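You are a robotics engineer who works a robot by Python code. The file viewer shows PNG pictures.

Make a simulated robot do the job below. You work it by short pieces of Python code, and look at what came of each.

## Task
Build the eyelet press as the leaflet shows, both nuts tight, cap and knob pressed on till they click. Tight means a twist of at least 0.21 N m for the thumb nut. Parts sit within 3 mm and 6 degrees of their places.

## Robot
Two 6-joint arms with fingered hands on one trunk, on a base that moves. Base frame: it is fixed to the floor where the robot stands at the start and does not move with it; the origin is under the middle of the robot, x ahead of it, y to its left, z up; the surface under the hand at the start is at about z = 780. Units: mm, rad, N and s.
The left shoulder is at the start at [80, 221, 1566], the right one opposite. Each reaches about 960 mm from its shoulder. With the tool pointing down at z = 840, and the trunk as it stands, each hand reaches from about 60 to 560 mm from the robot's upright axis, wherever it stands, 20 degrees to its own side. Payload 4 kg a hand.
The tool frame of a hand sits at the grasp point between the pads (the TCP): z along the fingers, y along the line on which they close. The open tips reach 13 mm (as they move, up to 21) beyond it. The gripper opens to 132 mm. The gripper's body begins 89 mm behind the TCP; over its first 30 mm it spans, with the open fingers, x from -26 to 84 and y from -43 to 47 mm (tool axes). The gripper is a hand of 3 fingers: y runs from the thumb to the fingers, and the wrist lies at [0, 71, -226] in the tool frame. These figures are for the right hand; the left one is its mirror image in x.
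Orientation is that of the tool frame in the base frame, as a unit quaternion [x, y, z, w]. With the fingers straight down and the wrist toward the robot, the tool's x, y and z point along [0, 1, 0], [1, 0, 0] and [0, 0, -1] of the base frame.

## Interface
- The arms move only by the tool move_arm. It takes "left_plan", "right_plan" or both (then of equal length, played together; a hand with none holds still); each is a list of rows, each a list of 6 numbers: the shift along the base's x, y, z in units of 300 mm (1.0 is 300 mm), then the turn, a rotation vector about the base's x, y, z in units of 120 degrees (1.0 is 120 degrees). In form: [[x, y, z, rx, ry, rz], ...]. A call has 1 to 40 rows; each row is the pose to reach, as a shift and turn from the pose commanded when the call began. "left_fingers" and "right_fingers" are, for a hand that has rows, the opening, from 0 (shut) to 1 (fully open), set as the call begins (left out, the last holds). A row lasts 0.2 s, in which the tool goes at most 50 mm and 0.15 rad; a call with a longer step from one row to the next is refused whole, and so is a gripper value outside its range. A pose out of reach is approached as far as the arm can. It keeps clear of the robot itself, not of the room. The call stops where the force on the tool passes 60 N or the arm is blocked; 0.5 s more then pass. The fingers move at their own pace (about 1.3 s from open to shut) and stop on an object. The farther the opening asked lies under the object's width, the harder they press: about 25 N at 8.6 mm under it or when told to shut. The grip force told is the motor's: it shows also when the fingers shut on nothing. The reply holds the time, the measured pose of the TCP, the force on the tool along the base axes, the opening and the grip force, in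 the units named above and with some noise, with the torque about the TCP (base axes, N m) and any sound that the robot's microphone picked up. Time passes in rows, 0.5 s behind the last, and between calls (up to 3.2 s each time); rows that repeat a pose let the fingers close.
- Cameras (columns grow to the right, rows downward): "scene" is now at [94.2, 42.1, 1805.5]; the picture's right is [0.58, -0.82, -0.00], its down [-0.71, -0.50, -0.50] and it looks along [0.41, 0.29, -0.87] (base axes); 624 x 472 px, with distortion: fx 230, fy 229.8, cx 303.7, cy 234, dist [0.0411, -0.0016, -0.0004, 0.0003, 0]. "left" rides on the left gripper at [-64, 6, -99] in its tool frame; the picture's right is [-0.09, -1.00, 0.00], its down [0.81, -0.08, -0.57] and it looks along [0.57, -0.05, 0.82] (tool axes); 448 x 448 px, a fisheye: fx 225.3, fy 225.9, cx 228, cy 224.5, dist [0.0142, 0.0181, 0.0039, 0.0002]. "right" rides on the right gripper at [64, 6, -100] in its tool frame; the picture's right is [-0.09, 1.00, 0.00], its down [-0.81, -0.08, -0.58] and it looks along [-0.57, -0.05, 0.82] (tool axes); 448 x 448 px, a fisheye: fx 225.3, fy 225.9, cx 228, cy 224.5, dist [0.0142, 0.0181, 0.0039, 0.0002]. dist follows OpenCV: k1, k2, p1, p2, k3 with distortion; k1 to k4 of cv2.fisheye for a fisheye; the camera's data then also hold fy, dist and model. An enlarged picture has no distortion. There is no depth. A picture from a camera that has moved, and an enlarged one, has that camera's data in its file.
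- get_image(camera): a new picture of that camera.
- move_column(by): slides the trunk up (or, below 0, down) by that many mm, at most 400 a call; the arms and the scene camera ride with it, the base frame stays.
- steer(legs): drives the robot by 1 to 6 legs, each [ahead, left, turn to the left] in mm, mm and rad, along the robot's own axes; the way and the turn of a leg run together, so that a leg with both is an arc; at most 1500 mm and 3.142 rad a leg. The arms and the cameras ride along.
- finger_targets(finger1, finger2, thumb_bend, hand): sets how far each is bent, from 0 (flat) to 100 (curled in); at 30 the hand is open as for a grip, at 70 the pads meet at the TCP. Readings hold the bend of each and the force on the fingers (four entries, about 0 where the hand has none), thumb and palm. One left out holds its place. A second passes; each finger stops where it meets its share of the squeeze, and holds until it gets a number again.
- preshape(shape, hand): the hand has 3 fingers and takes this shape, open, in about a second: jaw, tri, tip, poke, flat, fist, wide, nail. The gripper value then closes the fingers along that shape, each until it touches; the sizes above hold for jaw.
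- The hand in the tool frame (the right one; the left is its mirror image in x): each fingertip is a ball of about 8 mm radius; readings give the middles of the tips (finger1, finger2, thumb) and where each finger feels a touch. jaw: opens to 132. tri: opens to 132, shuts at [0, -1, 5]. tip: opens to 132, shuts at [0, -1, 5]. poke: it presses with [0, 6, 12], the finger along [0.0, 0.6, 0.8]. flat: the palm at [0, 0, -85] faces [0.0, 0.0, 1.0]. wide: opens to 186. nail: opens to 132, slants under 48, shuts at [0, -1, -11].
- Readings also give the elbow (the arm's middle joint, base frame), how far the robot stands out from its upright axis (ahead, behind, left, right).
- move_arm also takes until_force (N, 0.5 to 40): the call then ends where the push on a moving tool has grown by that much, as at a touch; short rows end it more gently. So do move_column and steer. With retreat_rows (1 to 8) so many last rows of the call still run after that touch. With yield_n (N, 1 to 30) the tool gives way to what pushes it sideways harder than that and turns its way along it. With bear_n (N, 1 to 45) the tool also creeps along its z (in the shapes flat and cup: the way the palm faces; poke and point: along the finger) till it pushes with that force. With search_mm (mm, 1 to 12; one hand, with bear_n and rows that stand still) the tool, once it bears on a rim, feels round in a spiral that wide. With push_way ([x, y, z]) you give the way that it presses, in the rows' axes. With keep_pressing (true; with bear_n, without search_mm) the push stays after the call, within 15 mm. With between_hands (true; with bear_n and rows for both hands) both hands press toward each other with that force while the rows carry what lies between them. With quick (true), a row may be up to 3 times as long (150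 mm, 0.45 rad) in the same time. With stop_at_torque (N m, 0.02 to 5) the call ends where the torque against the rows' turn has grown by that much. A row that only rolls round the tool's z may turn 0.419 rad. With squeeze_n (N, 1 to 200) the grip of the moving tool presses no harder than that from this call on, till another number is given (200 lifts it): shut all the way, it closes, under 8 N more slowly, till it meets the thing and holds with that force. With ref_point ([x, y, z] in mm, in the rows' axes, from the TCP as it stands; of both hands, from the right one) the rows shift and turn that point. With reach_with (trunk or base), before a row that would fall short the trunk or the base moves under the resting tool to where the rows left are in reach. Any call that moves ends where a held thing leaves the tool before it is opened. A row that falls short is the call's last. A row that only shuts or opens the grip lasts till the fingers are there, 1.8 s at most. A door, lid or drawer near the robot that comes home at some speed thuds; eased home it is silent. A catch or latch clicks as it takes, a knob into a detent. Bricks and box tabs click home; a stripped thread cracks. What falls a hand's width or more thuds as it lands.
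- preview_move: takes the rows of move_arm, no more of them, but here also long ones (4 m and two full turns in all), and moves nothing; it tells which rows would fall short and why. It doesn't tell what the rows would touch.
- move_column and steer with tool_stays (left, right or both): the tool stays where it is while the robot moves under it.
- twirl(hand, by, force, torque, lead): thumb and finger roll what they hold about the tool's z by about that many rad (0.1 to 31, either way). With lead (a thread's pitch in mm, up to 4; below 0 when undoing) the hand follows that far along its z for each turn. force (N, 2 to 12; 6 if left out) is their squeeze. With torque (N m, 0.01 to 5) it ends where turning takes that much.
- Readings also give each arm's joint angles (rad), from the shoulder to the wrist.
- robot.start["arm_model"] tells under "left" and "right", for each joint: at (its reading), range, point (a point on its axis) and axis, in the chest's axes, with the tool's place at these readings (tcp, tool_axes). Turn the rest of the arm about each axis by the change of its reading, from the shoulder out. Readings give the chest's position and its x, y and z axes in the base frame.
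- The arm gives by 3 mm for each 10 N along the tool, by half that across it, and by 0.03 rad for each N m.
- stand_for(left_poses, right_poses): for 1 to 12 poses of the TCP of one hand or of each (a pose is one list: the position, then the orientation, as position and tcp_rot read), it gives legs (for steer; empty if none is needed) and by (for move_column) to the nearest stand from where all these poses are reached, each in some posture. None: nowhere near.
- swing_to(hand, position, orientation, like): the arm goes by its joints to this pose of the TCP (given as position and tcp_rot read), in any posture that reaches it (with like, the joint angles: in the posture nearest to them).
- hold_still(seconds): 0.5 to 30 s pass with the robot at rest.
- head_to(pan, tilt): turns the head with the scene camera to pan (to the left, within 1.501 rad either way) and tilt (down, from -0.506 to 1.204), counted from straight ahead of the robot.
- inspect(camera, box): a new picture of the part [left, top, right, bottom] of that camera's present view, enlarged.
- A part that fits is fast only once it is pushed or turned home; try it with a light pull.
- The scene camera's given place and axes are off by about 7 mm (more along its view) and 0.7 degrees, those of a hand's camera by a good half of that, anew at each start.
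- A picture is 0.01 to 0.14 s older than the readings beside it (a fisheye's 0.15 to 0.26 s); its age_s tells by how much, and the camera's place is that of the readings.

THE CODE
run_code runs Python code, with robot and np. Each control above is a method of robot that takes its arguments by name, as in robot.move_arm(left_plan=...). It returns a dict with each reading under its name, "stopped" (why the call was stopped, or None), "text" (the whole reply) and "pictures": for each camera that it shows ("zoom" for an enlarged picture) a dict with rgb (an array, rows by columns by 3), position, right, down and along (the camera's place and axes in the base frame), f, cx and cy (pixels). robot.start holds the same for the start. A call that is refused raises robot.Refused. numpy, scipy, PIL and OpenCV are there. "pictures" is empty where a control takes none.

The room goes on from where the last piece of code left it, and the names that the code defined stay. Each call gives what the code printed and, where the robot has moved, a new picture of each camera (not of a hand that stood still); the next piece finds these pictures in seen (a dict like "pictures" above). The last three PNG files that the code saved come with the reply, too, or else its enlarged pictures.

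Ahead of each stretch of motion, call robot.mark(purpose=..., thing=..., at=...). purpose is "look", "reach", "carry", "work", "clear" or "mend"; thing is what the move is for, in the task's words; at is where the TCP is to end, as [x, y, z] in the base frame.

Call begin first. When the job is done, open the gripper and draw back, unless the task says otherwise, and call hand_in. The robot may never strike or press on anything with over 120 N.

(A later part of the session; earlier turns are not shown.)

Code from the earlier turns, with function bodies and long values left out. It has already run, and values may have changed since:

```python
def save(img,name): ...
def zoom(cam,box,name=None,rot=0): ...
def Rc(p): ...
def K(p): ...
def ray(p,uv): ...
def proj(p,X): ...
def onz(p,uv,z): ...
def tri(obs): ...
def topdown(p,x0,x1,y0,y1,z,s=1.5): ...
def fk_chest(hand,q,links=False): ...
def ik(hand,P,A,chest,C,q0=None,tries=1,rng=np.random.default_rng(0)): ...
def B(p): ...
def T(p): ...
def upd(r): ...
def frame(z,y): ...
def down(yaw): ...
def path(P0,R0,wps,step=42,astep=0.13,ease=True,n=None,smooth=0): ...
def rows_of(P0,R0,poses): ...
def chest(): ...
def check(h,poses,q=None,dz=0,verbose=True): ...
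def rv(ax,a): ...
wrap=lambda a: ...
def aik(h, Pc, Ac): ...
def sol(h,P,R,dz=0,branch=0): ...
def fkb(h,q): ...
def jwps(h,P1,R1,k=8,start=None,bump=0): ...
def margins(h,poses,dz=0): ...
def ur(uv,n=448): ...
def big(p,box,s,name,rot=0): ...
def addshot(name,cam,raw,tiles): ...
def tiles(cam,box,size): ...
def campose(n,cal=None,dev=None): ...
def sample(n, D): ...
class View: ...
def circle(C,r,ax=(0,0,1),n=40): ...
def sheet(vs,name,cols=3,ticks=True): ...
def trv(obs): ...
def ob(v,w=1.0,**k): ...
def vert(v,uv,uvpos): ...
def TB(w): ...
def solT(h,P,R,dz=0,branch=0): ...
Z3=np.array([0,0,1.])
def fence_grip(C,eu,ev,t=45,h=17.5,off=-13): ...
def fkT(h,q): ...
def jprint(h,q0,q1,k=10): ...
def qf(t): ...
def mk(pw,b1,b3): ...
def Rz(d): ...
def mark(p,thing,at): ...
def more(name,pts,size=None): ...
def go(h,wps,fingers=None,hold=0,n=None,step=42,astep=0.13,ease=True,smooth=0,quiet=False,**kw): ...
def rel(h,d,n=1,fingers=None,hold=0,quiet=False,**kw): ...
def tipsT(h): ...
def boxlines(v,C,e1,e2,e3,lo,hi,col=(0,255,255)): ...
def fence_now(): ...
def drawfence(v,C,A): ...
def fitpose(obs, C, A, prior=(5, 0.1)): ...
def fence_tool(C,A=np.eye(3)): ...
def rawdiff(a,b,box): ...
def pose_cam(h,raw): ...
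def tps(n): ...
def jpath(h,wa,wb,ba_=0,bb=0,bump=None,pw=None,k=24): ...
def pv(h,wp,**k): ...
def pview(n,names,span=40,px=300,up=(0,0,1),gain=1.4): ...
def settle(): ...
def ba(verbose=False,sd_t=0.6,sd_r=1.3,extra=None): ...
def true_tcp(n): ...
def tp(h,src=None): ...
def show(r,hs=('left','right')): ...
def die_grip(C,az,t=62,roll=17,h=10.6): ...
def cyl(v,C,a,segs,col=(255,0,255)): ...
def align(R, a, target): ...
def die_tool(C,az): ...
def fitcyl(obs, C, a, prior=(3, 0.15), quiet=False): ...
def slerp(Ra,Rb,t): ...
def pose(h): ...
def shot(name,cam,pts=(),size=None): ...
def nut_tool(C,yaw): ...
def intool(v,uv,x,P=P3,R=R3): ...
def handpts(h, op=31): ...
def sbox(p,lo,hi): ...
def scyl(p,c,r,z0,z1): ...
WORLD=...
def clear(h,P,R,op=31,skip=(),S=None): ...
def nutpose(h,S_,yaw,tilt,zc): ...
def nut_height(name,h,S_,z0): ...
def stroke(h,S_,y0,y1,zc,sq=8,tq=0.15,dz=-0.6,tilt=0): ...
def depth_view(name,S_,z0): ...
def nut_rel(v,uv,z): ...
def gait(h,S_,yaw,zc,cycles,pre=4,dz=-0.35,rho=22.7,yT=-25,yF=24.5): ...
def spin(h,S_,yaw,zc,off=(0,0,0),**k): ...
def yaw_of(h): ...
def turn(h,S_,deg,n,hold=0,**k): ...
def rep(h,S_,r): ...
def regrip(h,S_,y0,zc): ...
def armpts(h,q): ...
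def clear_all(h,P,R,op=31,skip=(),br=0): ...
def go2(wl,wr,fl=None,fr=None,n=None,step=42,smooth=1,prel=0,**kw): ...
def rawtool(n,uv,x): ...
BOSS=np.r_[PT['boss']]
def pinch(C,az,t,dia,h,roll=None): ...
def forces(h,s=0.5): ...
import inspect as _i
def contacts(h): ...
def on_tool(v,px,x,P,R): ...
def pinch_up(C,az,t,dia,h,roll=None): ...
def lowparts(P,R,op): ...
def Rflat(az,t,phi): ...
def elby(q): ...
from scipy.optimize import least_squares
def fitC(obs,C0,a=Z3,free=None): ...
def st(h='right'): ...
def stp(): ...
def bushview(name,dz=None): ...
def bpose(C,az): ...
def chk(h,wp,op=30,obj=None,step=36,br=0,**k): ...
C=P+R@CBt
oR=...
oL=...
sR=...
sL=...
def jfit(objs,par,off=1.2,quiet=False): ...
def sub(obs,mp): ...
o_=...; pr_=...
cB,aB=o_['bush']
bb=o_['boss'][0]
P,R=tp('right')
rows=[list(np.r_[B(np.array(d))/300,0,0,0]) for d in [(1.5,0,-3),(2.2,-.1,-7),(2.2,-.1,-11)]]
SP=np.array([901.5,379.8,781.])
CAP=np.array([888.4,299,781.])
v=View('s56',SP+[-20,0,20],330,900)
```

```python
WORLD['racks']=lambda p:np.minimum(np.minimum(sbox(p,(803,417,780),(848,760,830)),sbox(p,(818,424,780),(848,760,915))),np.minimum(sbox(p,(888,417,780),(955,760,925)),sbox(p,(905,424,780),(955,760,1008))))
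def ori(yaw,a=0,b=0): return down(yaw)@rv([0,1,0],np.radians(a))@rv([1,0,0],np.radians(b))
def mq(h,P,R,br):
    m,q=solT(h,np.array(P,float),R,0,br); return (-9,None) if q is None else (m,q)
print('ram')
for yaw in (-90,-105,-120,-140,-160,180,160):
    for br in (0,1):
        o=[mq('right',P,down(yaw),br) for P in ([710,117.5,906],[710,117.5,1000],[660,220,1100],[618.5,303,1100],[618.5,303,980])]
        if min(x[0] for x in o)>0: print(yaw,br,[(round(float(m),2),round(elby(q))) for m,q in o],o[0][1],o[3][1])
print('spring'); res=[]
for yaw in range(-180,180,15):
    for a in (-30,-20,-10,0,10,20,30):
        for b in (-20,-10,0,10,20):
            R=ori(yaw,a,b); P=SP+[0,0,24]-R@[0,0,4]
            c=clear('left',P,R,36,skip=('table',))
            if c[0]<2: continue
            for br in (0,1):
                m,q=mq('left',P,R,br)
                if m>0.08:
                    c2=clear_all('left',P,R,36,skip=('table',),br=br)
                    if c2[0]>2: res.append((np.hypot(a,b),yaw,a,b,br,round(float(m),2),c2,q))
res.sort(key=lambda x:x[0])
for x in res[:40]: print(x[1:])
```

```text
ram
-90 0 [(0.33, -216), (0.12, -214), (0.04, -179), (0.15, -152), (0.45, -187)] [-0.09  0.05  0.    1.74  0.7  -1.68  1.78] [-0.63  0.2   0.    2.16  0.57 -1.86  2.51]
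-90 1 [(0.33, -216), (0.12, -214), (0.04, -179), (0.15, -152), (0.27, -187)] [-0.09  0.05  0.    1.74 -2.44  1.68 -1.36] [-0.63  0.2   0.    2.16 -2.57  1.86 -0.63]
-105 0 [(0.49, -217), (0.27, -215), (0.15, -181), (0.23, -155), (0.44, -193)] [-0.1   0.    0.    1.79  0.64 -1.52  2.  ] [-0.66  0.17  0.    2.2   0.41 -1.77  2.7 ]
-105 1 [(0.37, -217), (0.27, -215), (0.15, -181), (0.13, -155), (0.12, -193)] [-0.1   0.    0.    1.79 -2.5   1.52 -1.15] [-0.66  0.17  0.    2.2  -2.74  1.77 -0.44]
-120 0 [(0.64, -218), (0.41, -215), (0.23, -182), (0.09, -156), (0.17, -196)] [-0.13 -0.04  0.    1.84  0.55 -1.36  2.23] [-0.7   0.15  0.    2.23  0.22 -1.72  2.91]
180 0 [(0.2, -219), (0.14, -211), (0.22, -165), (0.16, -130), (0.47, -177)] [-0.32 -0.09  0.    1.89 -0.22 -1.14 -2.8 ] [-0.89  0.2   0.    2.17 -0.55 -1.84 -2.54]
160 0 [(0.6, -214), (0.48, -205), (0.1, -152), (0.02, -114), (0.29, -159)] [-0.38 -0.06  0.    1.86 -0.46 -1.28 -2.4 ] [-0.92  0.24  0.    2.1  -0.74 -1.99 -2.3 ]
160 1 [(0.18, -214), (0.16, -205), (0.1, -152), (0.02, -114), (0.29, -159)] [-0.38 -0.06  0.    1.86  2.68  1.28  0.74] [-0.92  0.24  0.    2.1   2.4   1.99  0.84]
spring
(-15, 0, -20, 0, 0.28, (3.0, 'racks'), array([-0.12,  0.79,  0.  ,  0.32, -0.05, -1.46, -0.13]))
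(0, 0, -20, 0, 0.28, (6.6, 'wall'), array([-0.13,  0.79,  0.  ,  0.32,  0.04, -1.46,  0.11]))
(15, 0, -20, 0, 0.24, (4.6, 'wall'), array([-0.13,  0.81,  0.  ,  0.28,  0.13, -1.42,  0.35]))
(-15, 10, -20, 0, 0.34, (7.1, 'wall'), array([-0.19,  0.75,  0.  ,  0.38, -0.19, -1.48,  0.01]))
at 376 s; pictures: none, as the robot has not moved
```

```python
res=[]
for dz in (0,-80):
  out=[]
  for yaw in range(-60,31,10):
    for a in (0,5,10,15,20,25):
        for b in (-25,-20,-15,-10,-5):
            R=ori(yaw,a,b); P=SP+[0,0,22]-R@[0,1.5,4]
            c=clear('left',P,R,32,skip=('table',))
            if c[0]<4: continue
            m,q=solT('left',P,R,dz,0)
            if q is None or m<0.2: continue
            out.append((yaw,a,b,round(float(m),2),c))
  print(dz); 
  for x in sorted(out,key=lambda x:-x[2]*1.0+0.3*x[1])[:22]: print('  ',x)
for yaw in (-90,-60,-30,0,30,60,90):
    for a,b in ((0,-20),(10,-15)):
        R=ori(yaw,a,b); P=BOSS+[0,0,9+24]; print(yaw,a,b,mq('left',P,R,0),clear('left',P,R,32,skip=('boss','arm')))
```

```text
0
   (-10, 0, -20, 0.27, (7.3, 'racks'))
   (0, 0, -20, 0.26, (9.1, 'wall'))
   (10, 0, -20, 0.23, (7.5, 'wall'))
   (-10, 5, -20, 0.27, (8.3, 'wall'))
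   (-20, 10, -20, 0.41, (5.1, 'racks'))
   (-20, 15, -20, 0.4, (6.7, 'racks'))
   (-10, 0, -25, 0.49, (6.0, 'racks'))
   (0, 0, -25, 0.49, (13.8, 'wall'))
   (10, 0, -25, 0.51, (9.8, 'racks'))
   (20, 0, -25, 0.54, (5.8, 'racks'))
   (-20, 20, -20, 0.35, (8.2, 'racks'))
   (-10, 5, -25, 0.49, (13.0, 'wall'))
   (0, 5, -25, 0.5, (13.8, 'wall'))
   (10, 5, -25, 0.49, (11.3, 'wall'))
   (20, 5, -25, 0.4, (8.9, 'racks'))
   (-10, 10, -25, 0.5, (13.9, 'wall'))
   (0, 10, -25, 0.48, (13.8, 'wall'))
   (10, 10, -25, 0.31, (10.5, 'wall'))
   (-20, 15, -25, 0.51, (4.7, 'racks'))
   (-10, 15, -25, 0.51, (14.7, 'wall'))
   (0, 15, -25, 0.34, (13.8, 'wall'))
   (-20, 20, -25, 0.52, (5.7, 'racks'))
-80
   (30, 5, -20, 0.22, (4.1, 'racks'))
   (20, 0, -25, 0.22, (5.8, 'racks'))
   (10, 20, -20, 0.2, (4.5, 'wall'))
   (20, 5, -25, 0.21, (8.9, 'racks'))
   (30, 5, -25, 0.24, (5.5, 'racks'))
   (20, 10, -25, 0.21, (8.1, 'wall'))
   (30, 10, -25, 0.24, (6.7, 'wall'))
   (-20, 15, -25, 0.22, (4.7, 'racks'))
   (20, 15, -25, 0.21, (6.6, 'wall'))
   (30, 15, -25, 0.26, (4.4, 'wall'))
   (-20, 20, -25, 0.23, (5.7, 'racks'))
   (20, 20, -25, 0.24, (5.1, 'wall'))
   (-20, 25, -25, 0.24, (6.7, 'racks'))
   (-10, 25, -25, 0.21, (15.4, 'wall'))
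   (10, 25, -25, 0.22, (8.3, 'wall'))
-90 0 -20 (np.float64(-0.1064180527706231), array([-0.42, -0.07,  0.  ,  2.07, -0.37, -2.11, -1.33])) (57.6, 'column')
-90 10 -15 (np.float64(-0.01172472813796066), array([-0.54, -0.15,  0.  ,  2.13, -0.52, -2.02, -1.22])) (58.2, 'column')
-60 0 -20 (np.float64(-0.263425134246527), array([-0.43, -0.09,  0.  ,  2.08, -0.26, -2.27, -0.76])) (44.2, 'column')
-60 10 -15 (np.float64(-0.2557702498397143), array([-0.57, -0.1 ,  0.  ,  2.09, -0.45, -2.26, -0.69])) (45.7, 'column')
-30 0 -20 (np.float64(-0.34041642090245317), array([-0.45, -0.09,  0.  ,  2.09, -0.04, -2.35, -0.1 ])) (37.5, 'column')
-30 10 -15 (np.float64(-0.416146834889755), array([-0.57, -0.04,  0.  ,  2.03, -0.21, -2.42, -0.05])) (37.4, 'column')
0 0 -20 (np.float64(-0.29739821659423704), array([-0.46, -0.09,  0.  ,  2.09,  0.21, -2.3 ,  0.57])) (39.2, 'column')
0 10 -15 (np.float64(-0.43267106249922005), array([-0.54,  0.01,  0.  ,  1.97,  0.12, -2.44,  0.65])) (36.4, 'fork')
30 0 -20 (np.float64(-0.15786929372509872), array([-0.48, -0.08,  0.  ,  2.08,  0.35, -2.16,  1.17])) (37.5, 'column')
30 10 -15 (np.float64(-0.31468497061213263), array([-0.49,  0.04,  0.  ,  1.94,  0.38, -2.32,  1.26])) (31.6, 'fork')
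60 0 -20 (np.float64(0.01981268570988104), array([-0.48, -0.06,  0.  ,  2.06,  0.38, -1.99,  1.68])) (44.2, 'column')
60 10 -15 (np.float64(-0.12620110309201138), array([-0.43,  0.04,  0.  ,  1.93,  0.5 , -2.13,  1.75])) (35.7, 'fork')
90 0 -20 (np.float64(0.18635246588020227), array([-0.48, -0.05,  0.  ,  2.05,  0.32, -1.82,  2.15])) (28.9, 'fork')
90 10 -15 (np.float64(0.08155927311082856), array([-0.38,  0.02,  0.  ,  1.96,  0.5 , -1.93,  2.18])) (13.5, 'fork')
at 376 s; pictures: none, as the robot has not moved
```

```python
RS=ori(0,0,-23); GS=(SP+[0,0,23]-RS@[0,2.2,4],RS); AS=(GS[0]+[-10,-3,52],RS)
print(GS[0],mq('left',*GS,0),mq('left',*AS,0))
wl=jpath('left',tp('left'),(AS[0]+[-8,-4,25],RS),0,0,bump=[0,-0.03,0,0.28,0,0,0],pw=[1,1,1,1,1,1,.8])+[AS]
okl=chk('left',wl,op=34,step=42)
RAM=np.array([710,117.5,910.])
for az in (-20,-10,0,5):
    for t in (80,88):
        g=pinch_up(RAM,az,t,32,-6); m,q=mq('right',*g,0); print(az,t,round(m,2),round(elby(q)),q,clear('right',*g,40,skip=('ram',)))
```

```text
[897.91 379.8  806.82] (np.float64(0.4885290572609653), array([-0.13,  0.66,  0.  ,  0.56,  0.04, -1.52,  0.12])) (np.float64(0.23073103061514244), array([-0.14,  0.53,  0.  ,  0.95,  0.04, -1.78,  0.13]))
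[658. 422. 968.] 0.16 (61.9, 'bluebox') None (-227, array([-0.11, -0.24,  0.  ,  2.21, -0.16, -1.29, -2.84]))
[664. 410. 971.] 0.28 (64.2, 'bluebox') None (-227, array([-0.12, -0.23,  0.  ,  2.21, -0.15, -1.31, -2.72]))
[671. 397. 975.] 0.36 (61.6, 'column') None (-226, array([-0.12, -0.21,  0.  ,  2.2 , -0.15, -1.32, -2.6 ]))
[680. 385. 980.] 0.37 (45.6, 'column') None (-225, array([-0.12, -0.19,  0.  ,  2.19, -0.14, -1.34, -2.47]))
[690. 373. 986.] 0.38 (29.4, 'fork') None (-224, array([-0.12, -0.17,  0.  ,  2.18, -0.14, -1.36, -2.35]))
[701. 362. 993.] 0.39 (11.4, 'fork') None (-223, array([-0.12, -0.15,  0.  ,  2.17, -0.13, -1.38, -2.22]))
[ 713.  352. 1000.] 0.41 (-6.2, 'fork') None (-222, array([-0.12, -0.12,  0.  ,  2.16, -0.12, -1.4 , -2.1 ]))
[ 726.  343. 1007.] 0.42 (-8.7, 'fork') None (-221, array([-0.12, -0.1 ,  0.  ,  2.14, -0.12, -1.42, -1.97]))
[ 739.  335. 1014.] 0.44 (-12.4, 'fork') None (-220, array([-0.12, -0.07,  0.  ,  2.12, -0.11, -1.44, -1.85]))
[ 753.  329. 1020.] 0.47 (-4.7, 'fork') None (-219, array([-0.12, -0.05,  0.  ,  2.1 , -0.1 , -1.47, -1.72]))
[ 768.  323. 1025.] 0.49 (2.0, 'fork') None (-217, array([-0.13, -0.02,  0.  ,  2.07, -0.09, -1.49, -1.6 ]))
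[ 783.  319. 1028.] 0.49 (11.7, 'fork') None (-216, array([-0.13,  0.01,  0.  ,  2.04, -0.08, -1.52, -1.48]))
[ 798.  317. 1030.] 0.47 (27.2, 'fork') None (-214, array([-0.13,  0.04,  0.  ,  2.  , -0.07, -1.54, -1.35]))
[ 813.  315. 1029.] 0.44 (42.2, 'fork') None (-213, array([-0.13,  0.07,  0.  ,  1.96, -0.07, -1.57, -1.23]))
[ 828.  315. 1026.] 0.42 (36.7, 'fork') None (-211, array([-0.13,  0.1 ,  0.  ,  1.91, -0.06, -1.59, -1.11]))
[ 842.  316. 1020.] 0.39 (31.6, 'fork') None (-209, array([-0.13,  0.13,  0.  ,  1.86, -0.05, -1.62, -0.99]))
[ 855.  318. 1012.] 0.37 (26.6, 'fork') None (-208, array([-0.13,  0.17,  0.  ,  1.8 , -0.04, -1.64, -0.87]))
[ 867.  321. 1002.] 0.34 (21.6, 'fork') None (-206, array([-0.14,  0.2 ,  0.  ,  1.74, -0.03, -1.67, -0.75]))
[877. 325. 990.] 0.31 (19.9, 'fork') None (-204, array([-0.14,  0.23,  0.  ,  1.67, -0.02, -1.69, -0.64]))
[885. 330. 976.] 0.29 (22.5, 'fork') None (-202, array([-0.14,  0.27,  0.  ,  1.6 , -0.01, -1.72, -0.53]))
[891. 336. 961.] 0.26 (28.1, 'wall') None (-200, array([-0.14,  0.3 ,  0.  ,  1.53, -0.  , -1.74, -0.42]))
[894. 342. 946.] 0.24 (22.7, 'wall') None (-199, array([-0.14,  0.34,  0.  ,  1.45,  0.  , -1.77, -0.31]))
[895. 348. 930.] 0.21 (20.1, 'wall') None (-197, array([-0.14,  0.37,  0.  ,  1.37,  0.01, -1.79, -0.2 ]))
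[893. 355. 915.] 0.19 (20.6, 'wall') None (-195, array([-0.14,  0.41,  0.  ,  1.29,  0.02, -1.82, -0.09]))
[889. 363. 900.] 0.16 (23.9, 'wall') None (-193, array([-0.14,  0.44,  0.  ,  1.2 ,  0.03, -1.84,  0.01]))
[882. 370. 888.] 0.14 (24.7, 'racks') None (-191, array([-0.15,  0.48,  0.  ,  1.12,  0.04, -1.87,  0.12]))
[884. 375. 870.] 0.18 (19.0, 'racks') None (-191, array([-0.14,  0.51,  0.  ,  1.02,  0.04, -1.82,  0.14]))
[888. 377. 859.] 0.23 (17.2, 'racks') None (-191, array([-0.14,  0.53,  0.  ,  0.95,  0.04, -1.78,  0.13]))
28 every row is in reach
-20 80 0.01 -283 [-0.63 -0.4   0.    1.67 -1.45 -0.26  2.99] (25.6, 'rod')
-20 88 0.23 -279 [-0.65 -0.37  0.    1.55 -2.04 -0.36 -2.78] (26.3, 'rod')
-10 80 0.71 -275 [-0.45 -0.45  0.    1.7   1.52 -0.08 -0.08] (19.8, 'rod')
-10 88 -0.11 -273 [-0.47 -0.42  0.    1.58  2.97 -0.2  -1.61] (20.3, 'rod')
0 80 0.69 -251 [-0.23 -0.46  0.    1.71  1.5  -0.45 -0.19] (14.9, 'rod')
0 88 0.72 -250 [-0.24 -0.44  0.    1.59  1.95 -0.46 -0.72] (15.4, 'rod')
5 80 0.7 -237 [-0.12 -0.45  0.    1.7   1.46 -0.63 -0.22] (12.0, 'rod')
5 88 0.72 -236 [-0.12 -0.43  0.    1.59  1.78 -0.64 -0.61] (12.5, 'rod')
at 376 s; pictures: scene
```

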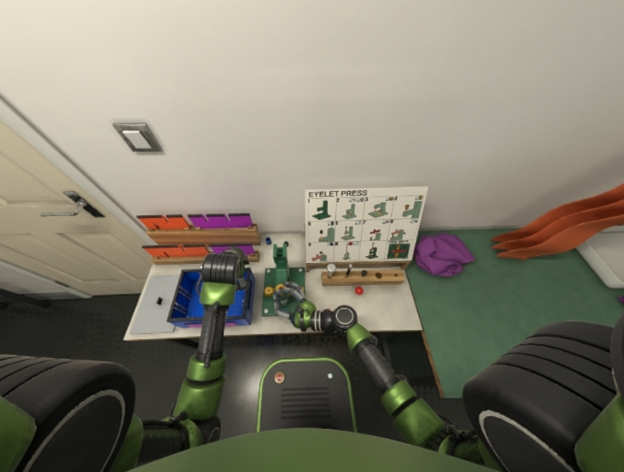

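```python
w0=jpath('left',tp('left'),(AS[0]+[-8,-4,25],RS),0,0,bump=[0,-0.03,0,0.28,0,0,0],pw=[1,1,1,1,1,1,.8])
wl=[]
for i,(P,R) in enumerate(w0):
    s=(i+1)/len(w0); P=P.copy(); P[1]=np.interp(s,[0,.3,.5,.75,1],[428,405,380,362,373]); P[0]-=14*np.sin(np.pi*s)**2*(s>.5); wl.append((P,R))
wl=wl[1::2]+[AS]
okl=chk('left',wl,op=34,step=42)
GR=pinch_up(RAM,4,78,32,-6,14.5); AR=(GR[0]+[-32,-2,14],GR[1])
P0,R0=tp('right'); f45=np.array([.707,.707,0])
wr=[(P0+[0,0,3],R0),(P0+[0,0,18]-f45*8,R0),(P0+[-10,-55,28],Rz(-10)@R0),(np.array([635,165,950.]),pinch_up(RAM,12,80,32,-6,14.5)[1]),AR]
okr=chk('right',wr,op=42)
```

```text
[659. 428. 968.] 0.14 (62.4, 'bluebox') None (-226, array([-0.09, -0.24,  0.  ,  2.21, -0.14, -1.29, -2.86]))
[665. 426. 972.] 0.23 (65.5, 'bluebox') None (-224, array([-0.06, -0.22,  0.  ,  2.21, -0.12, -1.31, -2.77]))
[672. 424. 976.] 0.32 (68.8, 'bluebox') None (-223, array([-0.02, -0.21,  0.  ,  2.2 , -0.09, -1.32, -2.68]))
[680. 421. 980.] 0.37 (73.0, 'bluebox') None (-222, array([ 0.01, -0.2 ,  0.  ,  2.2 , -0.06, -1.33, -2.59]))
[691. 419. 987.] 0.38 (67.0, 'fork') None (-221, array([ 0.03, -0.17,  0.  ,  2.19, -0.04, -1.35, -2.49]))
[701. 416. 993.] 0.39 (59.3, 'fork') None (-221, array([ 0.06, -0.15,  0.  ,  2.18, -0.02, -1.37, -2.38]))
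[ 713.  413. 1000.] 0.4 (52.0, 'fork') None (-222, array([ 0.07, -0.13,  0.  ,  2.16, -0.01, -1.39, -2.27]))
[ 726.  410. 1007.] 0.42 (49.2, 'fork') None (-223, array([ 0.09, -0.1 ,  0.  ,  2.14,  0.01, -1.41, -2.16]))
[ 739.  407. 1014.] 0.44 (48.6, 'fork') None (-224, array([ 0.09, -0.08,  0.  ,  2.12,  0.02, -1.44, -2.04]))
[ 754.  403. 1020.] 0.46 (47.9, 'fork') None (-225, array([ 0.09, -0.05,  0.  ,  2.1 ,  0.02, -1.46, -1.92]))
[ 768.  399. 1025.] 0.49 (46.3, 'fork') None (-225, array([ 0.09, -0.02,  0.  ,  2.08,  0.02, -1.49, -1.79]))
[ 783.  394. 1028.] 0.5 (42.4, 'fork') None (-226, array([ 0.08,  0.01,  0.  ,  2.04,  0.02, -1.51, -1.66]))
[ 798.  389. 1029.] 0.47 (44.8, 'fork') None (-226, array([ 0.06,  0.03,  0.  ,  2.01,  0.02, -1.54, -1.52]))
[ 813.  383. 1028.] 0.44 (52.2, 'fork') None (-225, array([ 0.05,  0.06,  0.  ,  1.97,  0.01, -1.56, -1.39]))
[ 825.  379. 1025.] 0.42 (61.3, 'fork') None (-224, array([ 0.03,  0.09,  0.  ,  1.93,  0.01, -1.59, -1.25]))
[ 832.  376. 1020.] 0.39 (67.8, 'fork') None (-223, array([ 0.01,  0.1 ,  0.  ,  1.9 ,  0.  , -1.62, -1.12]))
[ 842.  373. 1012.] 0.36 (58.0, 'fork') None (-221, array([-0.01,  0.13,  0.  ,  1.86, -0.  , -1.65, -0.99]))
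[ 855.  369. 1002.] 0.33 (44.9, 'fork') None (-219, array([-0.03,  0.16,  0.  ,  1.79, -0.  , -1.68, -0.85]))
[867. 366. 990.] 0.3 (31.9, 'fork') None (-216, array([-0.05,  0.2 ,  0.  ,  1.72, -0.01, -1.7 , -0.72]))
[877. 363. 976.] 0.28 (24.0, 'fork') None (-213, array([-0.07,  0.24,  0.  ,  1.64, -0.  , -1.73, -0.59]))
[884. 363. 961.] 0.25 (25.1, 'fork') None (-210, array([-0.08,  0.28,  0.  ,  1.56, -0.  , -1.76, -0.47]))
[890. 365. 946.] 0.23 (25.0, 'racks') None (-207, array([-0.1 ,  0.32,  0.  ,  1.48,  0.  , -1.78, -0.35]))
[892. 367. 930.] 0.2 (23.6, 'wall') None (-203, array([-0.11,  0.36,  0.  ,  1.39,  0.01, -1.8 , -0.23]))
[891. 369. 915.] 0.18 (22.3, 'wall') None (-200, array([-0.12,  0.4 ,  0.  ,  1.3 ,  0.02, -1.83, -0.12]))
[888. 371. 901.] 0.16 (25.3, 'wall') None (-196, array([-0.13,  0.43,  0.  ,  1.22,  0.03, -1.85, -0.  ]))
[882. 372. 888.] 0.14 (22.7, 'racks') None (-192, array([-0.14,  0.47,  0.  ,  1.12,  0.04, -1.87,  0.11]))
[884. 375. 870.] 0.18 (19.0, 'racks') None (-191, array([-0.14,  0.51,  0.  ,  1.02,  0.04, -1.82,  0.14]))
[888. 377. 859.] 0.23 (17.2, 'racks') None (-191, array([-0.14,  0.53,  0.  ,  0.95,  0.04, -1.78,  0.13]))
28 every row is in reach
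[607. 302. 959.] 0.72 (17.5, 'boss') None (-270, array([-0.43, -0.43,  0.  ,  1.76,  1.47, -1.01, -0.29]))
[603. 270. 967.] 0.64 (23.2, 'boss') None (-278, array([-0.4 , -0.51,  0.  ,  1.83,  1.49, -0.93, -0.29]))
[606. 241. 968.] 0.58 (28.6, 'boss') None (-282, array([-0.37, -0.57,  0.  ,  1.87,  1.5 , -0.85, -0.29]))
[616. 215. 962.] 0.56 (36.4, 'boss') None (-282, array([-0.35, -0.59,  0.  ,  1.89,  1.5 , -0.75, -0.25]))
[626. 189. 956.] 0.54 (50.0, 'boss') None (-282, array([-0.34, -0.61,  0.  ,  1.9 ,  1.49, -0.65, -0.21]))
[636. 163. 949.] 0.53 (50.6, 'ram') None (-281, array([-0.33, -0.62,  0.  ,  1.9 ,  1.47, -0.56, -0.15]))
[656. 139. 937.] 0.57 (27.6, 'ram') None (-261, array([-0.23, -0.59,  0.  ,  1.86,  1.45, -0.59, -0.14]))
[669. 124. 928.] 0.59 (19.4, 'ram') None (-250, array([-0.18, -0.56,  0.  ,  1.83,  1.44, -0.6 , -0.13]))
[675. 117. 925.] 0.6 (18.8, 'ram') None (-246, array([-0.15, -0.55,  0.  ,  1.82,  1.44, -0.6 , -0.12]))
9 every row is in reach
at 376 s; pictures: scene
```

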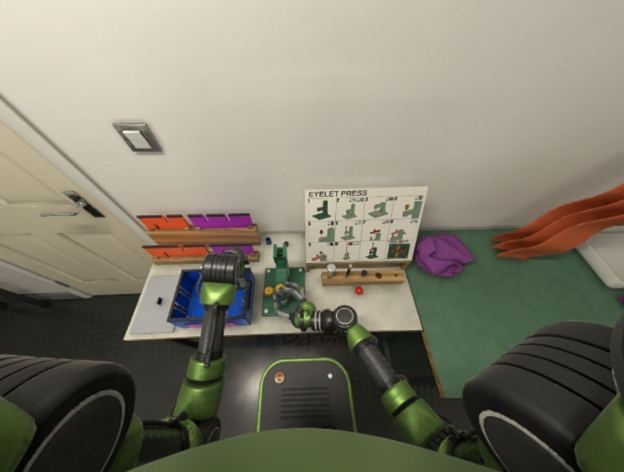

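```python
p45=np.array([-.707,.707,0])
mark('clear','brass bush',P0-p45*5)
r=rel('right',-p45*4.5,n=3,fingers=46/132,hold=1,quiet=True); st()
P0,R0=tp('right'); WR=(np.array([642,145,958.]),pinch_up(RAM,30,80,32,-6,14.5)[1])
wr=[(P0+[0,0,16]-f45*5,R0),(P0+[-10,-55,28],Rz(-6)@R0),WR]
print(clear_all('right',*WR,46))
mark('reach','blue spring',AS[0])
nl=28
pl=path(*pose('left'),[TB(w) for w in wl],n=nl,smooth=1); pr=path(*pose('right'),[TB(w) for w in wr],n=14,smooth=1); pr+=[pr[-1]]*(nl-14)
a=dict(left_plan=rows_of(*pose('left'),pl),right_plan=rows_of(*pose('right'),pr)); t=robot.preview_move(**a)['text'].split('\n')[0]; print(t)
if t.startswith('every'):
    r=upd(robot.move_arm(**a,left_fingers=34/132)); show(r); settle()
```

```text
F [ 0.5  -0.08 -1.77] ff [0.0, 0.1, 0.0, 0.0, 0.0, 0.0] grip 0.0 open 49.9 TCP [615.84 303.13 941.92] tips [[11.9, 29.2, 5.1], [-11.8, 33.3, 5.1], [0.4, -36.5, 3.8]]
  tipsT [[638.4, 289.6, 960.0], [644.0, 281.6, 938.1], [593.1, 330.6, 933.3]]
  contact [637.6  288.51 938.38] n [-0.68  0.73  0.03]
  contact [609.73 311.71 937.98] n [ 0.65 -0.74  0.18]
(44.2, 'ram')
every row is in reach
t 383.9 stopped None
left T [888.06 375.86 859.2 ] (read [888.16 376.67 859.8 ] ) y [0.92 0.   0.39] z [ 0.39 -0.   -0.92] F [-0.23 -0.66 -0.5 ] M [ 0.    0.01 -0.01] open 34.1 grip 0.1 ff [0.0, 0.0, 0.0, 0.0, 0.0, 0.0] touch None q [-0.14  0.51  0.    0.99  0.04 -1.8   0.14]
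right T [641.21 146.06 958.23] (read [641.36 146.18 958.  ] ) y [ 0.53 -0.82  0.24] z [ 0.85  0.5  -0.17] F [-0.47  0.48 -0.6 ] M [-0.01 -0.02  0.01] open 46.3 grip 0.0 ff [0.1, 0.0, 0.0, 0.0, 0.1, 0.0] touch None q [ 0.2  -0.52  0.    1.89  1.31 -1.38 -0.24]
at 384 s; pictures: scene, right, left
```

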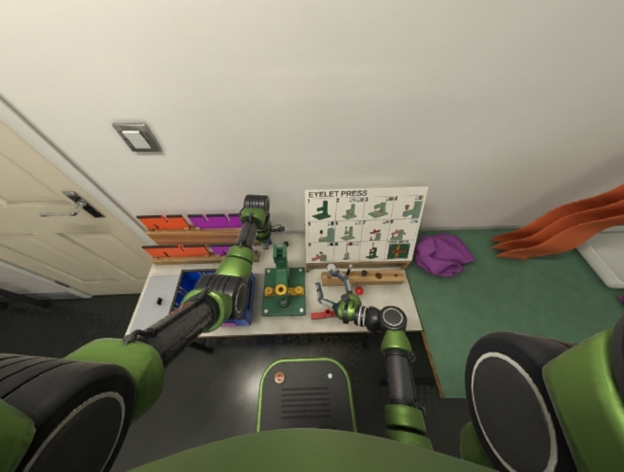

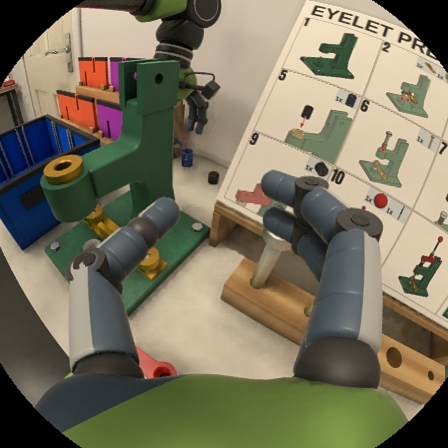

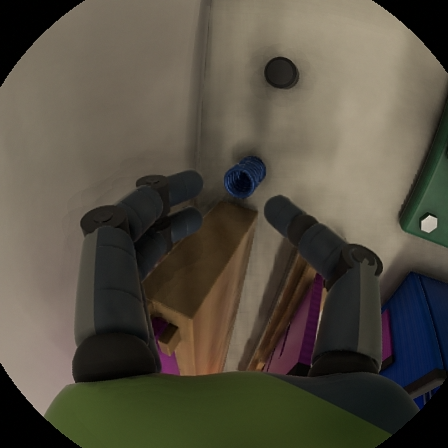

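```python
BOSS=np.array([618.8,303.2,929.0]); BT=BOSS+[0,0,9]
shot('l57','left',[SP+[0,0,20],CAP+[0,0,10],[955,360,781]]); shot('r57','right',[SP+[0,0,20],BT,[724,281,1000],CAP]); shot('s57','scene',[BT])
v1=View('l57',SP+[0,0,20],80,600,gain=2); v2=View('r57',SP+[0,0,20],100,600,gain=1.6); v3=View('r57',BT+[0,0,-5],100,600,gain=1.3)
v4=View('l57',CAP+[0,0,10],70,600,gain=2); v5=View('l57',[940,370,781],200,600,gain=2); v6=View('s57',BT,110,600)
for v in (v1,v2): cyl(v,SP,Z3,[(0,12),(34,12)])
cyl(v4,CAP,Z3,[(0,11),(17,11)])
for v in (v3,v6): cyl(v,BOSS,Z3,[(0,25),(0,19),(9,19)])
for X in ([955,300,781],[955,340,781],[955,400,781],[888,417,781],[955,417,781]): v5.cross(X)
sheet([v1,v2,v3,v4,v5,v6],'a.png',3)
```

```text
at 384 s; pictures: a.png
```

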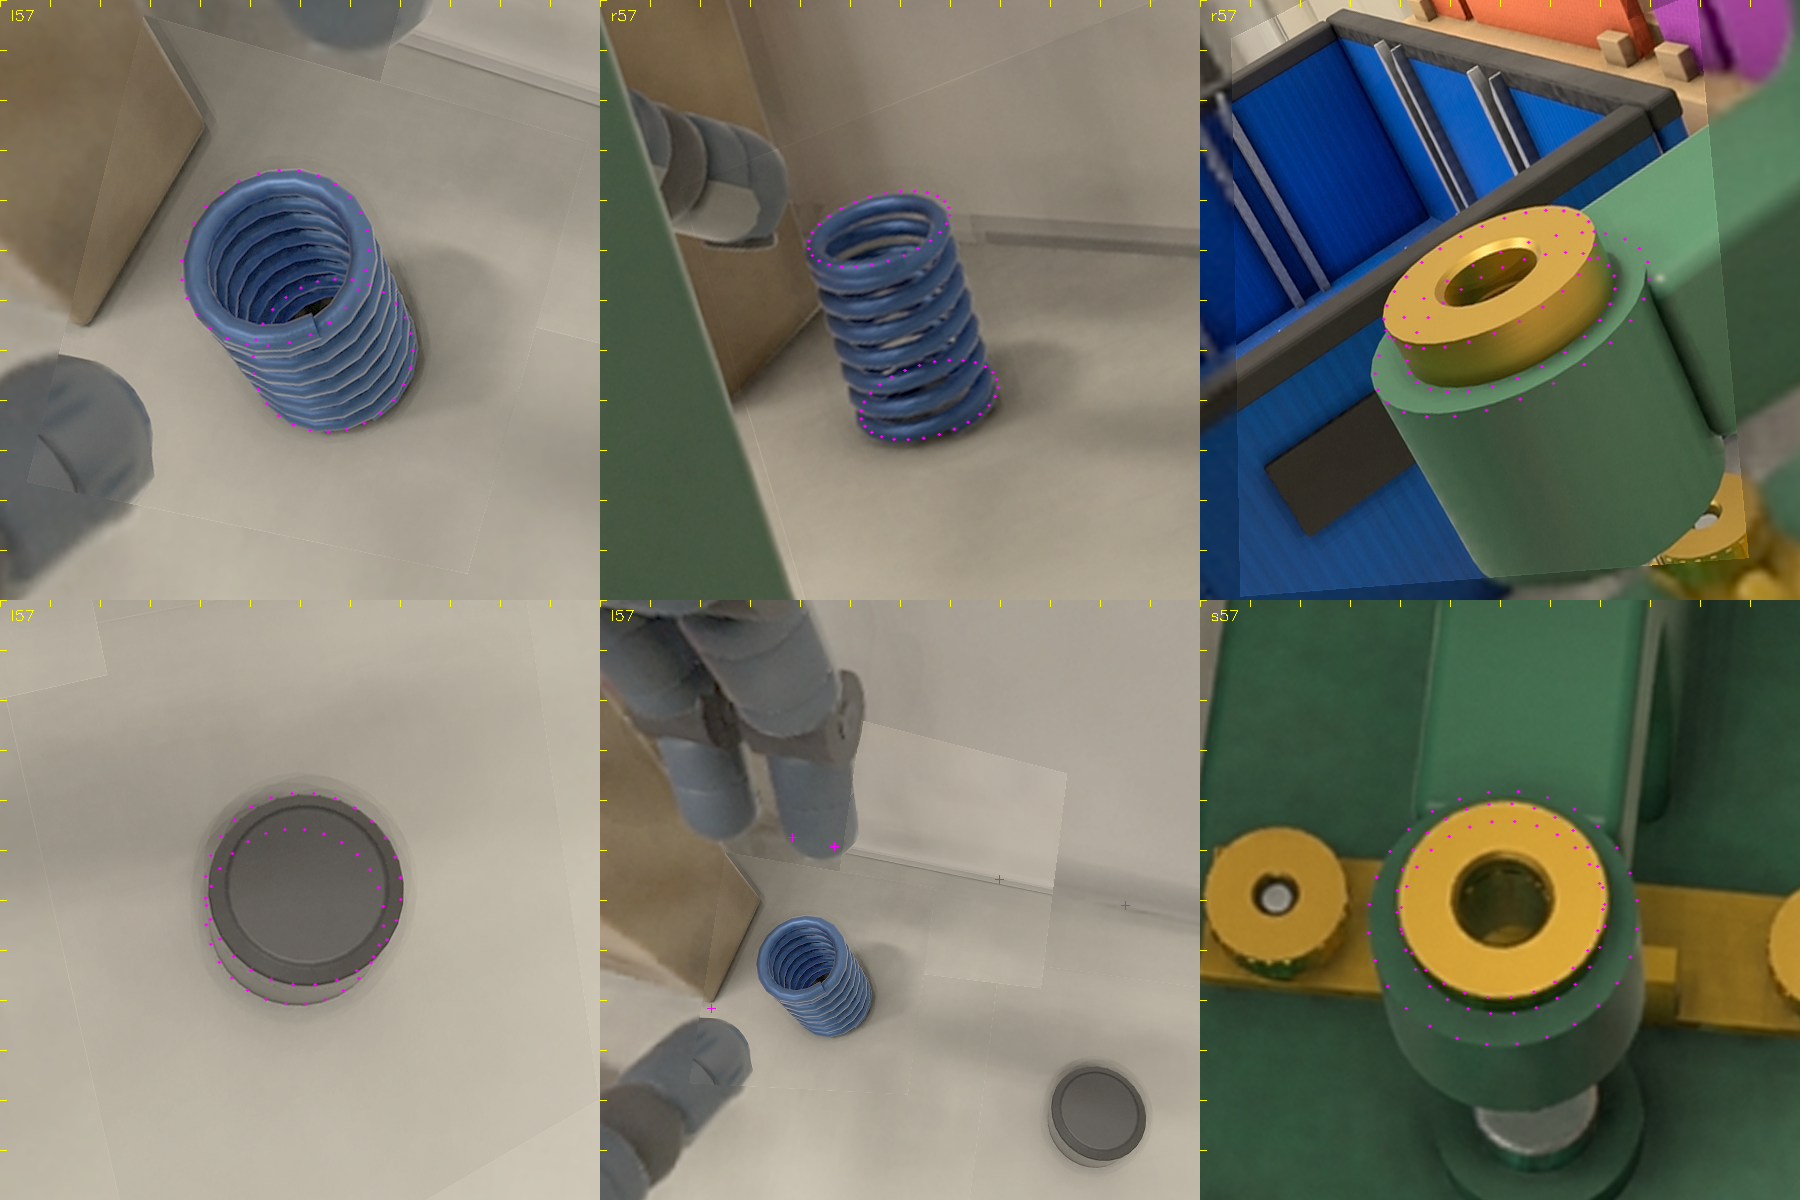

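```python
mark('reach','blue spring',GS[0])
r=go('left',[(GS[0]+[0,0,32],RS),(GS[0]+[0,0,12],RS),GS],n=9,hold=2)
P,R=tp('left'); print('err',P-GS[0])
shot('l58','left',[SP+[0,0,22]]); v1=View('l58',SP+[0,0,20],90,700,gain=2); cyl(v1,SP,Z3,[(0,12),(34,12)])
for t in tipsT('left'): v1.cross(t)
sheet([v1],'a.png',1); print(tipsT('left'))
```

```text
t 386.6 stopped None
left T [898.68 379.   807.15] (read [898.6 378.6 807.8] ) y [ 0.92 -0.01  0.39] z [ 0.39  0.   -0.92] F [-0.09  0.35 -0.1 ] M [ 0.02 -0.03  0.03] open 34.1 grip 0.1 ff [0.1, 0.0, 0.1, 0.0, 0.0, 0.1] touch None q [-0.13  0.61  0.    0.66  0.03 -1.56  0.12]
err [ 0.77 -0.8   0.33]
[[924.16 366.86 813.26]
 [923.24 391.57 812.74]
 [876.16 379.17 793.45]]
at 387 s; pictures: scene, left, a.png
```

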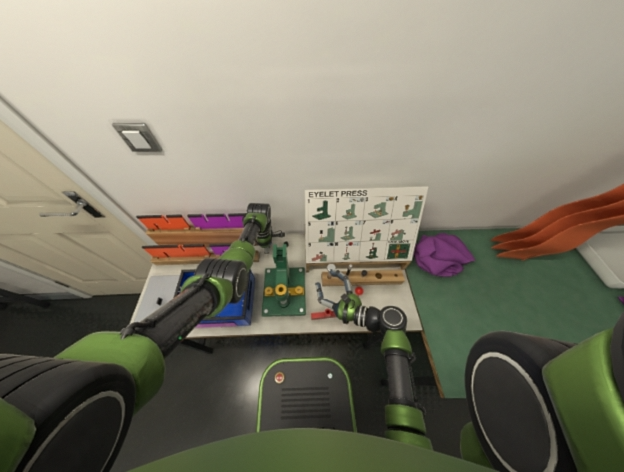

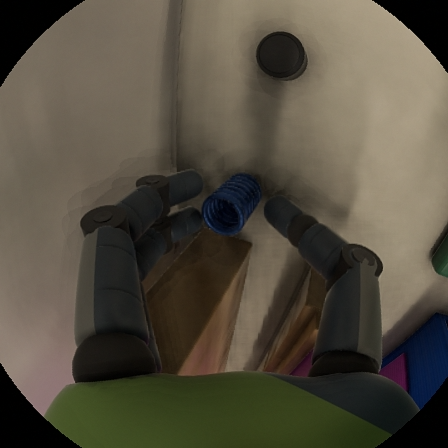

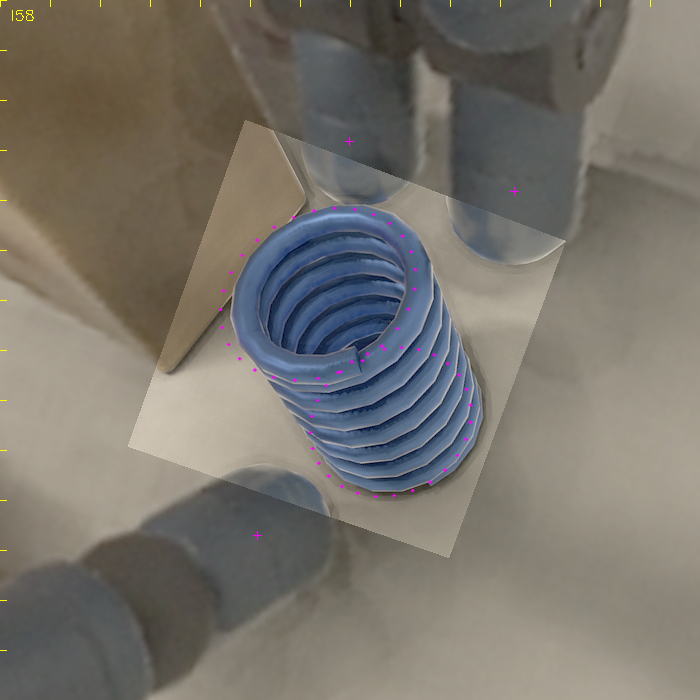

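```python
r=rel('left',[0,0,-0.7],n=1,hold=3,fingers=0,squeeze_n=7); st('left')
shot('l59','left',[SP+[0,0,22]]); shot('r59','right',[SP+[0,0,20]])
v1=View('l59',SP+[0,0,20],90,700,gain=2); v2=View('r59',SP+[0,0,20],100,700,gain=1.6)
for v in (v1,v2): cyl(v,SP,Z3,[(0,12),(34,12)])
sheet([v1,v2],'a.png',2)
```

```text
t 388.4 stopped None
left T [897.69 379.31 805.44] (read [897.86 379.82 805.9 ] ) y [ 0.92 -0.    0.39] z [ 0.39  0.   -0.92] F [-0.02  0.54  0.2 ] M [-0.01  0.   -0.03] open 18.0 grip 7.0 ff [3.2, 3.1, 0.0, 0.0, 5.6, 0.0] touch [[-8.0, 11.8, 2.8], [9.1, 12.4, 4.5], [0.1, -10.3, 4.6]] q [-0.13  0.61  0.    0.65  0.03 -1.55  0.12]
F [-0.29  0.05 -0.27] ff [3.2, 3.1, 0.0, 0.0, 5.6, 0.0] grip 7.0 open 18.0 TCP [897.69 379.31 805.44] tips [[-12.0, 14.8, 4.4], [12.0, 16.8, 4.6], [0.3, -17.2, 3.7]]
  tipsT [[913.0, 367.3, 807.2], [915.0, 391.2, 807.9], [883.3, 379.7, 795.3]]
  contact [909.62 371.26 807.47] n [-0.64  0.76  0.06]
  contact [910.89 388.37 806.22] n [-0.78 -0.55 -0.31]
  contact [890.03 379.47 797.16] n [ 0.96 -0.03  0.27]
at 388 s; pictures: scene, left, a.png
```

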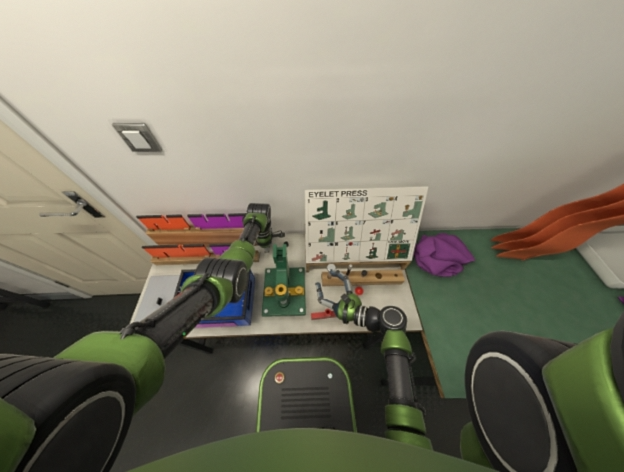

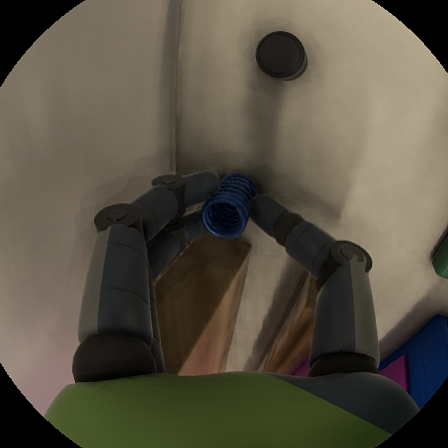

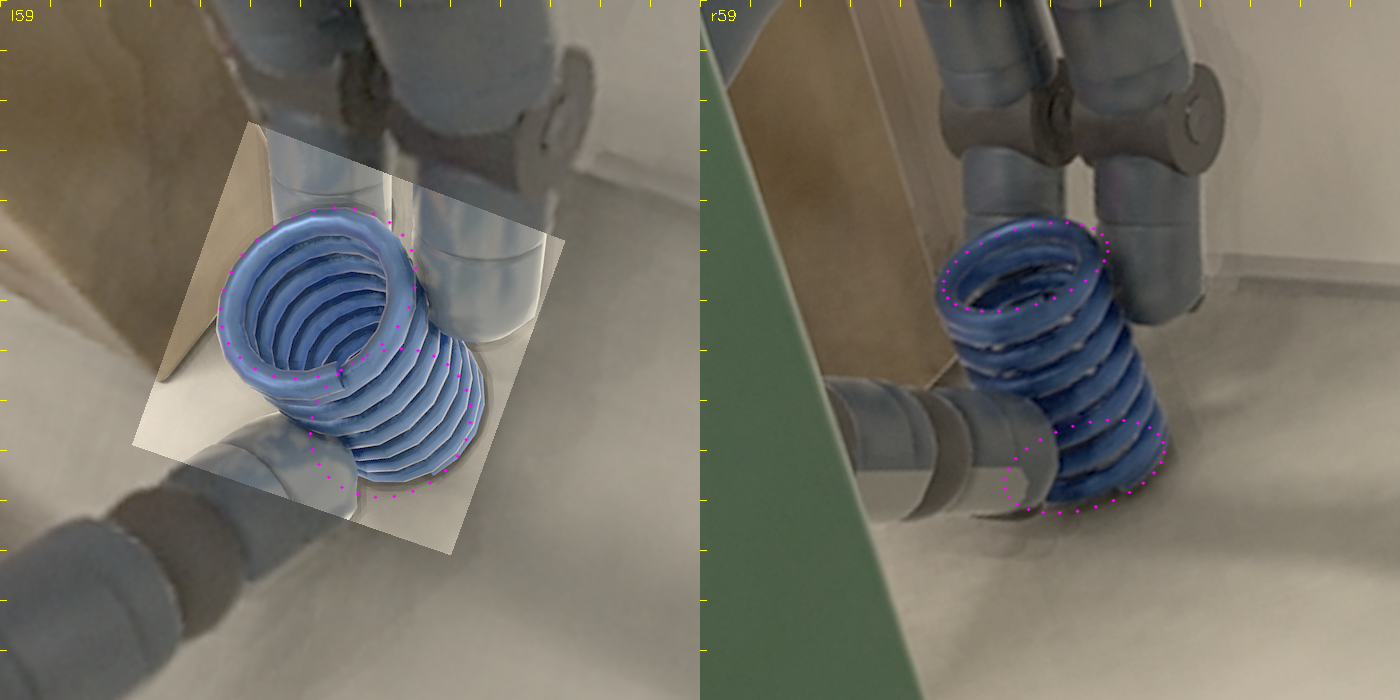

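```python
obs=[('c',v1,(33,12),p,.3) for p in [(218,320),(335,207),(413,300),(300,398),(250,240),(240,370)]]+[('c',v1,(1,12),p,.4) for p in [(484,400),(400,482),(460,455),(470,352)]]
obs+=[('c',v2,(33,12),p,.5) for p in [(236,292),(330,217),(405,250),(280,232)]]+[('c',v2,(1,12),p,.5) for p in [(466,435),(390,503),(440,480)]]+[('s',v2,12,(437,350),.4),('s',v2,12,(255,350),.4)]
o_,_,_=jfit({'sp':(SP,Z3,3,.2,obs)},{})
c,a=o_['sp']; P,R=tp('left'); SPt=(R.T@(c-P),R.T@a); print(SPt)
def spose(C,yaw):
    R=down(yaw); R=align(R,SPt[1],Z3); return np.array(C,float)-R@SPt[0],R
for yaw in (-120,-135,-150,-165):
    g=spose(BT,yaw); print(yaw,g[0],mq('left',*g,0),clear('left',*g,34,skip=('boss',)),g[1][:,2])
```

```text
sp [903.4  377.59 784.83] axis [-7.04 -0.34 56.86]
{} {'l59': array([0., 0., 0.]), 'r59': array([-2.76, -0.04, -0.61])} res [ 0.1 -0.3 -0.3  0.7  1.9 -1.6  0.3 -0.3  0.7 -0.   0.2  1.5  1.3  2.2  0.3  1.6  1.9 -0.6  0.5]
(array([-1.78, -2.86, 21.18]), array([-0.  ,  0.28, -0.96]))
-120 [621.95 305.   959.14] (np.float64(0.0803629338876386), array([-0.46, -0.06,  0.  ,  2.05, -0.45, -1.93, -1.81])) (11.4, 'arm') [-0.14 -0.24 -0.96]
-135 [622.31 304.12 959.14] (np.float64(0.1790985513221537), array([-0.46, -0.07,  0.  ,  2.06, -0.41, -1.83, -2.04])) (11.2, 'arm') [-0.2  -0.19 -0.96]
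-150 [622.43 303.18 959.14] (np.float64(0.2673671889822635), array([-0.46, -0.07,  0.  ,  2.06, -0.35, -1.74, -2.27])) (11.2, 'arm') [-0.24 -0.14 -0.96]
-165 [622.3  302.24 959.14] (np.float64(0.34052882388420214), array([-0.46, -0.07,  0.  ,  2.06, -0.27, -1.67, -2.5 ])) (6.8, 'column') [-0.27 -0.07 -0.96]
at 388 s; pictures: none, as the robot has not moved
```

```python
SPt=(R.T@(np.array([904.2,378.6,782.8])-P),SPt[1])
ES=spose(BT+[0,0,13],-145)
w0=jpath('left',(AS[0]+[-8,-4,25],RS),(np.array([655,352,1005.]),ES[1]),0,0,bump=[0,-0.03,0,0.25,0,0,0],pw=[1,1,1,1,1,1,1.15])
wl=[(P+[0,0,12],R),(P+[-3,-1,34],R),AS]
for i,(Pw,Rw) in enumerate(w0):
    s=(i+1)/len(w0); Pw=Pw.copy(); Pw[1]=np.interp(s,[0,.25,.5,.8,1],[373,363,382,392,356]); Pw[0]-=12*np.sin(np.pi*s)**2*(s<.5)
    if i%2: wl.append((Pw,Rw))
wl+=[(ES[0]+[4,12,10],ES[1]),ES]
OS=np.array([np.r_[SPt[0]+SPt[1]*z,14] for z in (8,20)])
okl=chk('left',wl,op=20,step=40,obj=OS)
```

```text
[896. 379. 827.] 0.38 (15.4, 'racks') (16.9, 'table') (-190, array([-0.13,  0.59,  0.  ,  0.75,  0.03, -1.63,  0.12]))
[888. 376. 864.] 0.22 (18.2, 'racks') (27.7, 'racks') (-192, array([-0.14,  0.51,  0.  ,  1.  ,  0.04, -1.79,  0.12]))
[889. 371. 901.] 0.15 (26.1, 'racks') (33.0, 'racks') (-194, array([-0.14,  0.44,  0.  ,  1.2 ,  0.01, -1.86,  0.02]))
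[889. 368. 926.] 0.12 (29.4, 'wall') (36.5, 'racks') (-197, array([-0.13,  0.4 ,  0.  ,  1.33, -0.01, -1.88, -0.1 ]))
[889. 366. 945.] 0.13 (30.1, 'wall') (40.5, 'racks') (-200, array([-0.12,  0.37,  0.  ,  1.42, -0.03, -1.88, -0.22]))
[884. 364. 962.] 0.12 (36.4, 'wall') (47.4, 'wall') (-203, array([-0.12,  0.33,  0.  ,  1.51, -0.04, -1.88, -0.35]))
[877. 364. 979.] 0.13 (35.2, 'fork') (53.6, 'racks') (-206, array([-0.11,  0.3 ,  0.  ,  1.6 , -0.06, -1.88, -0.48]))
[867. 368. 993.] 0.13 (40.7, 'fork') (55.0, 'racks') (-210, array([-0.09,  0.27,  0.  ,  1.68, -0.07, -1.88, -0.62]))
[ 855.  371. 1006.] 0.13 (52.3, 'fork') (58.6, 'racks') (-213, array([-0.07,  0.24,  0.  ,  1.75, -0.08, -1.88, -0.76]))
[ 842.  375. 1017.] 0.14 (65.2, 'racks') (64.9, 'racks') (-216, array([-0.05,  0.21,  0.  ,  1.82, -0.09, -1.87, -0.9 ]))
[ 833.  379. 1025.] 0.15 (72.9, 'racks') (69.9, 'racks') (-218, array([-0.03,  0.2 ,  0.  ,  1.86, -0.1 , -1.86, -1.05]))
[ 825.  382. 1031.] 0.16 (68.5, 'fork') (75.9, 'racks') (-220, array([-0.02,  0.19,  0.  ,  1.89, -0.1 , -1.85, -1.18]))
[ 809.  384. 1034.] 0.16 (56.0, 'fork') (65.2, 'fork') (-221, array([-0.01,  0.17,  0.  ,  1.94, -0.11, -1.84, -1.32]))
[ 793.  385. 1036.] 0.17 (46.6, 'fork') (54.5, 'fork') (-221, array([-0.01,  0.15,  0.  ,  1.98, -0.12, -1.84, -1.45]))
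[ 777.  387. 1035.] 0.17 (41.4, 'fork') (46.4, 'fork') (-221, array([-0.01,  0.13,  0.  ,  2.01, -0.13, -1.83, -1.58]))
[ 760.  388. 1033.] 0.18 (42.1, 'fork') (42.8, 'fork') (-221, array([-0.01,  0.11,  0.  ,  2.04, -0.15, -1.83, -1.7 ]))
[ 744.  390. 1030.] 0.18 (41.2, 'fork') (44.0, 'fork') (-221, array([-0.02,  0.09,  0.  ,  2.06, -0.16, -1.82, -1.82]))
[ 728.  389. 1026.] 0.19 (37.5, 'fork') (43.7, 'fork') (-219, array([-0.04,  0.07,  0.  ,  2.08, -0.18, -1.82, -1.94]))
[ 712.  387. 1021.] 0.19 (32.5, 'fork') (42.1, 'fork') (-218, array([-0.07,  0.05,  0.  ,  2.1 , -0.21, -1.82, -2.04]))
[ 698.  380. 1017.] 0.19 (26.0, 'fork') (37.3, 'fork') (-215, array([-0.11,  0.04,  0.  ,  2.11, -0.24, -1.82, -2.13]))
[ 683.  373. 1012.] 0.18 (27.3, 'fork') (35.7, 'fork') (-213, array([-0.16,  0.02,  0.  ,  2.12, -0.27, -1.82, -2.22]))
[ 670.  365. 1009.] 0.17 (35.7, 'fork') (38.7, 'fork') (-211, array([-0.22,  0.02,  0.  ,  2.12, -0.3 , -1.83, -2.3 ]))
[ 657.  357. 1006.] 0.17 (44.9, 'fork') (45.4, 'fork') (-209, array([-0.27,  0.01,  0.  ,  2.12, -0.33, -1.84, -2.38]))
[637. 332. 992.] 0.17 (33.4, 'fork') (35.4, 'boss') (-210, array([-0.36, -0.03,  0.  ,  2.12, -0.36, -1.83, -2.31]))
[625. 313. 981.] 0.19 (25.8, 'fork') (23.9, 'boss') (-211, array([-0.43, -0.05,  0.  ,  2.11, -0.37, -1.82, -2.24]))
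[622. 305. 974.] 0.2 (23.5, 'fork') (16.7, 'boss') (-211, array([-0.46, -0.06,  0.  ,  2.09, -0.37, -1.81, -2.21]))
26 every row is in reach
at 388 s; pictures: scene
```

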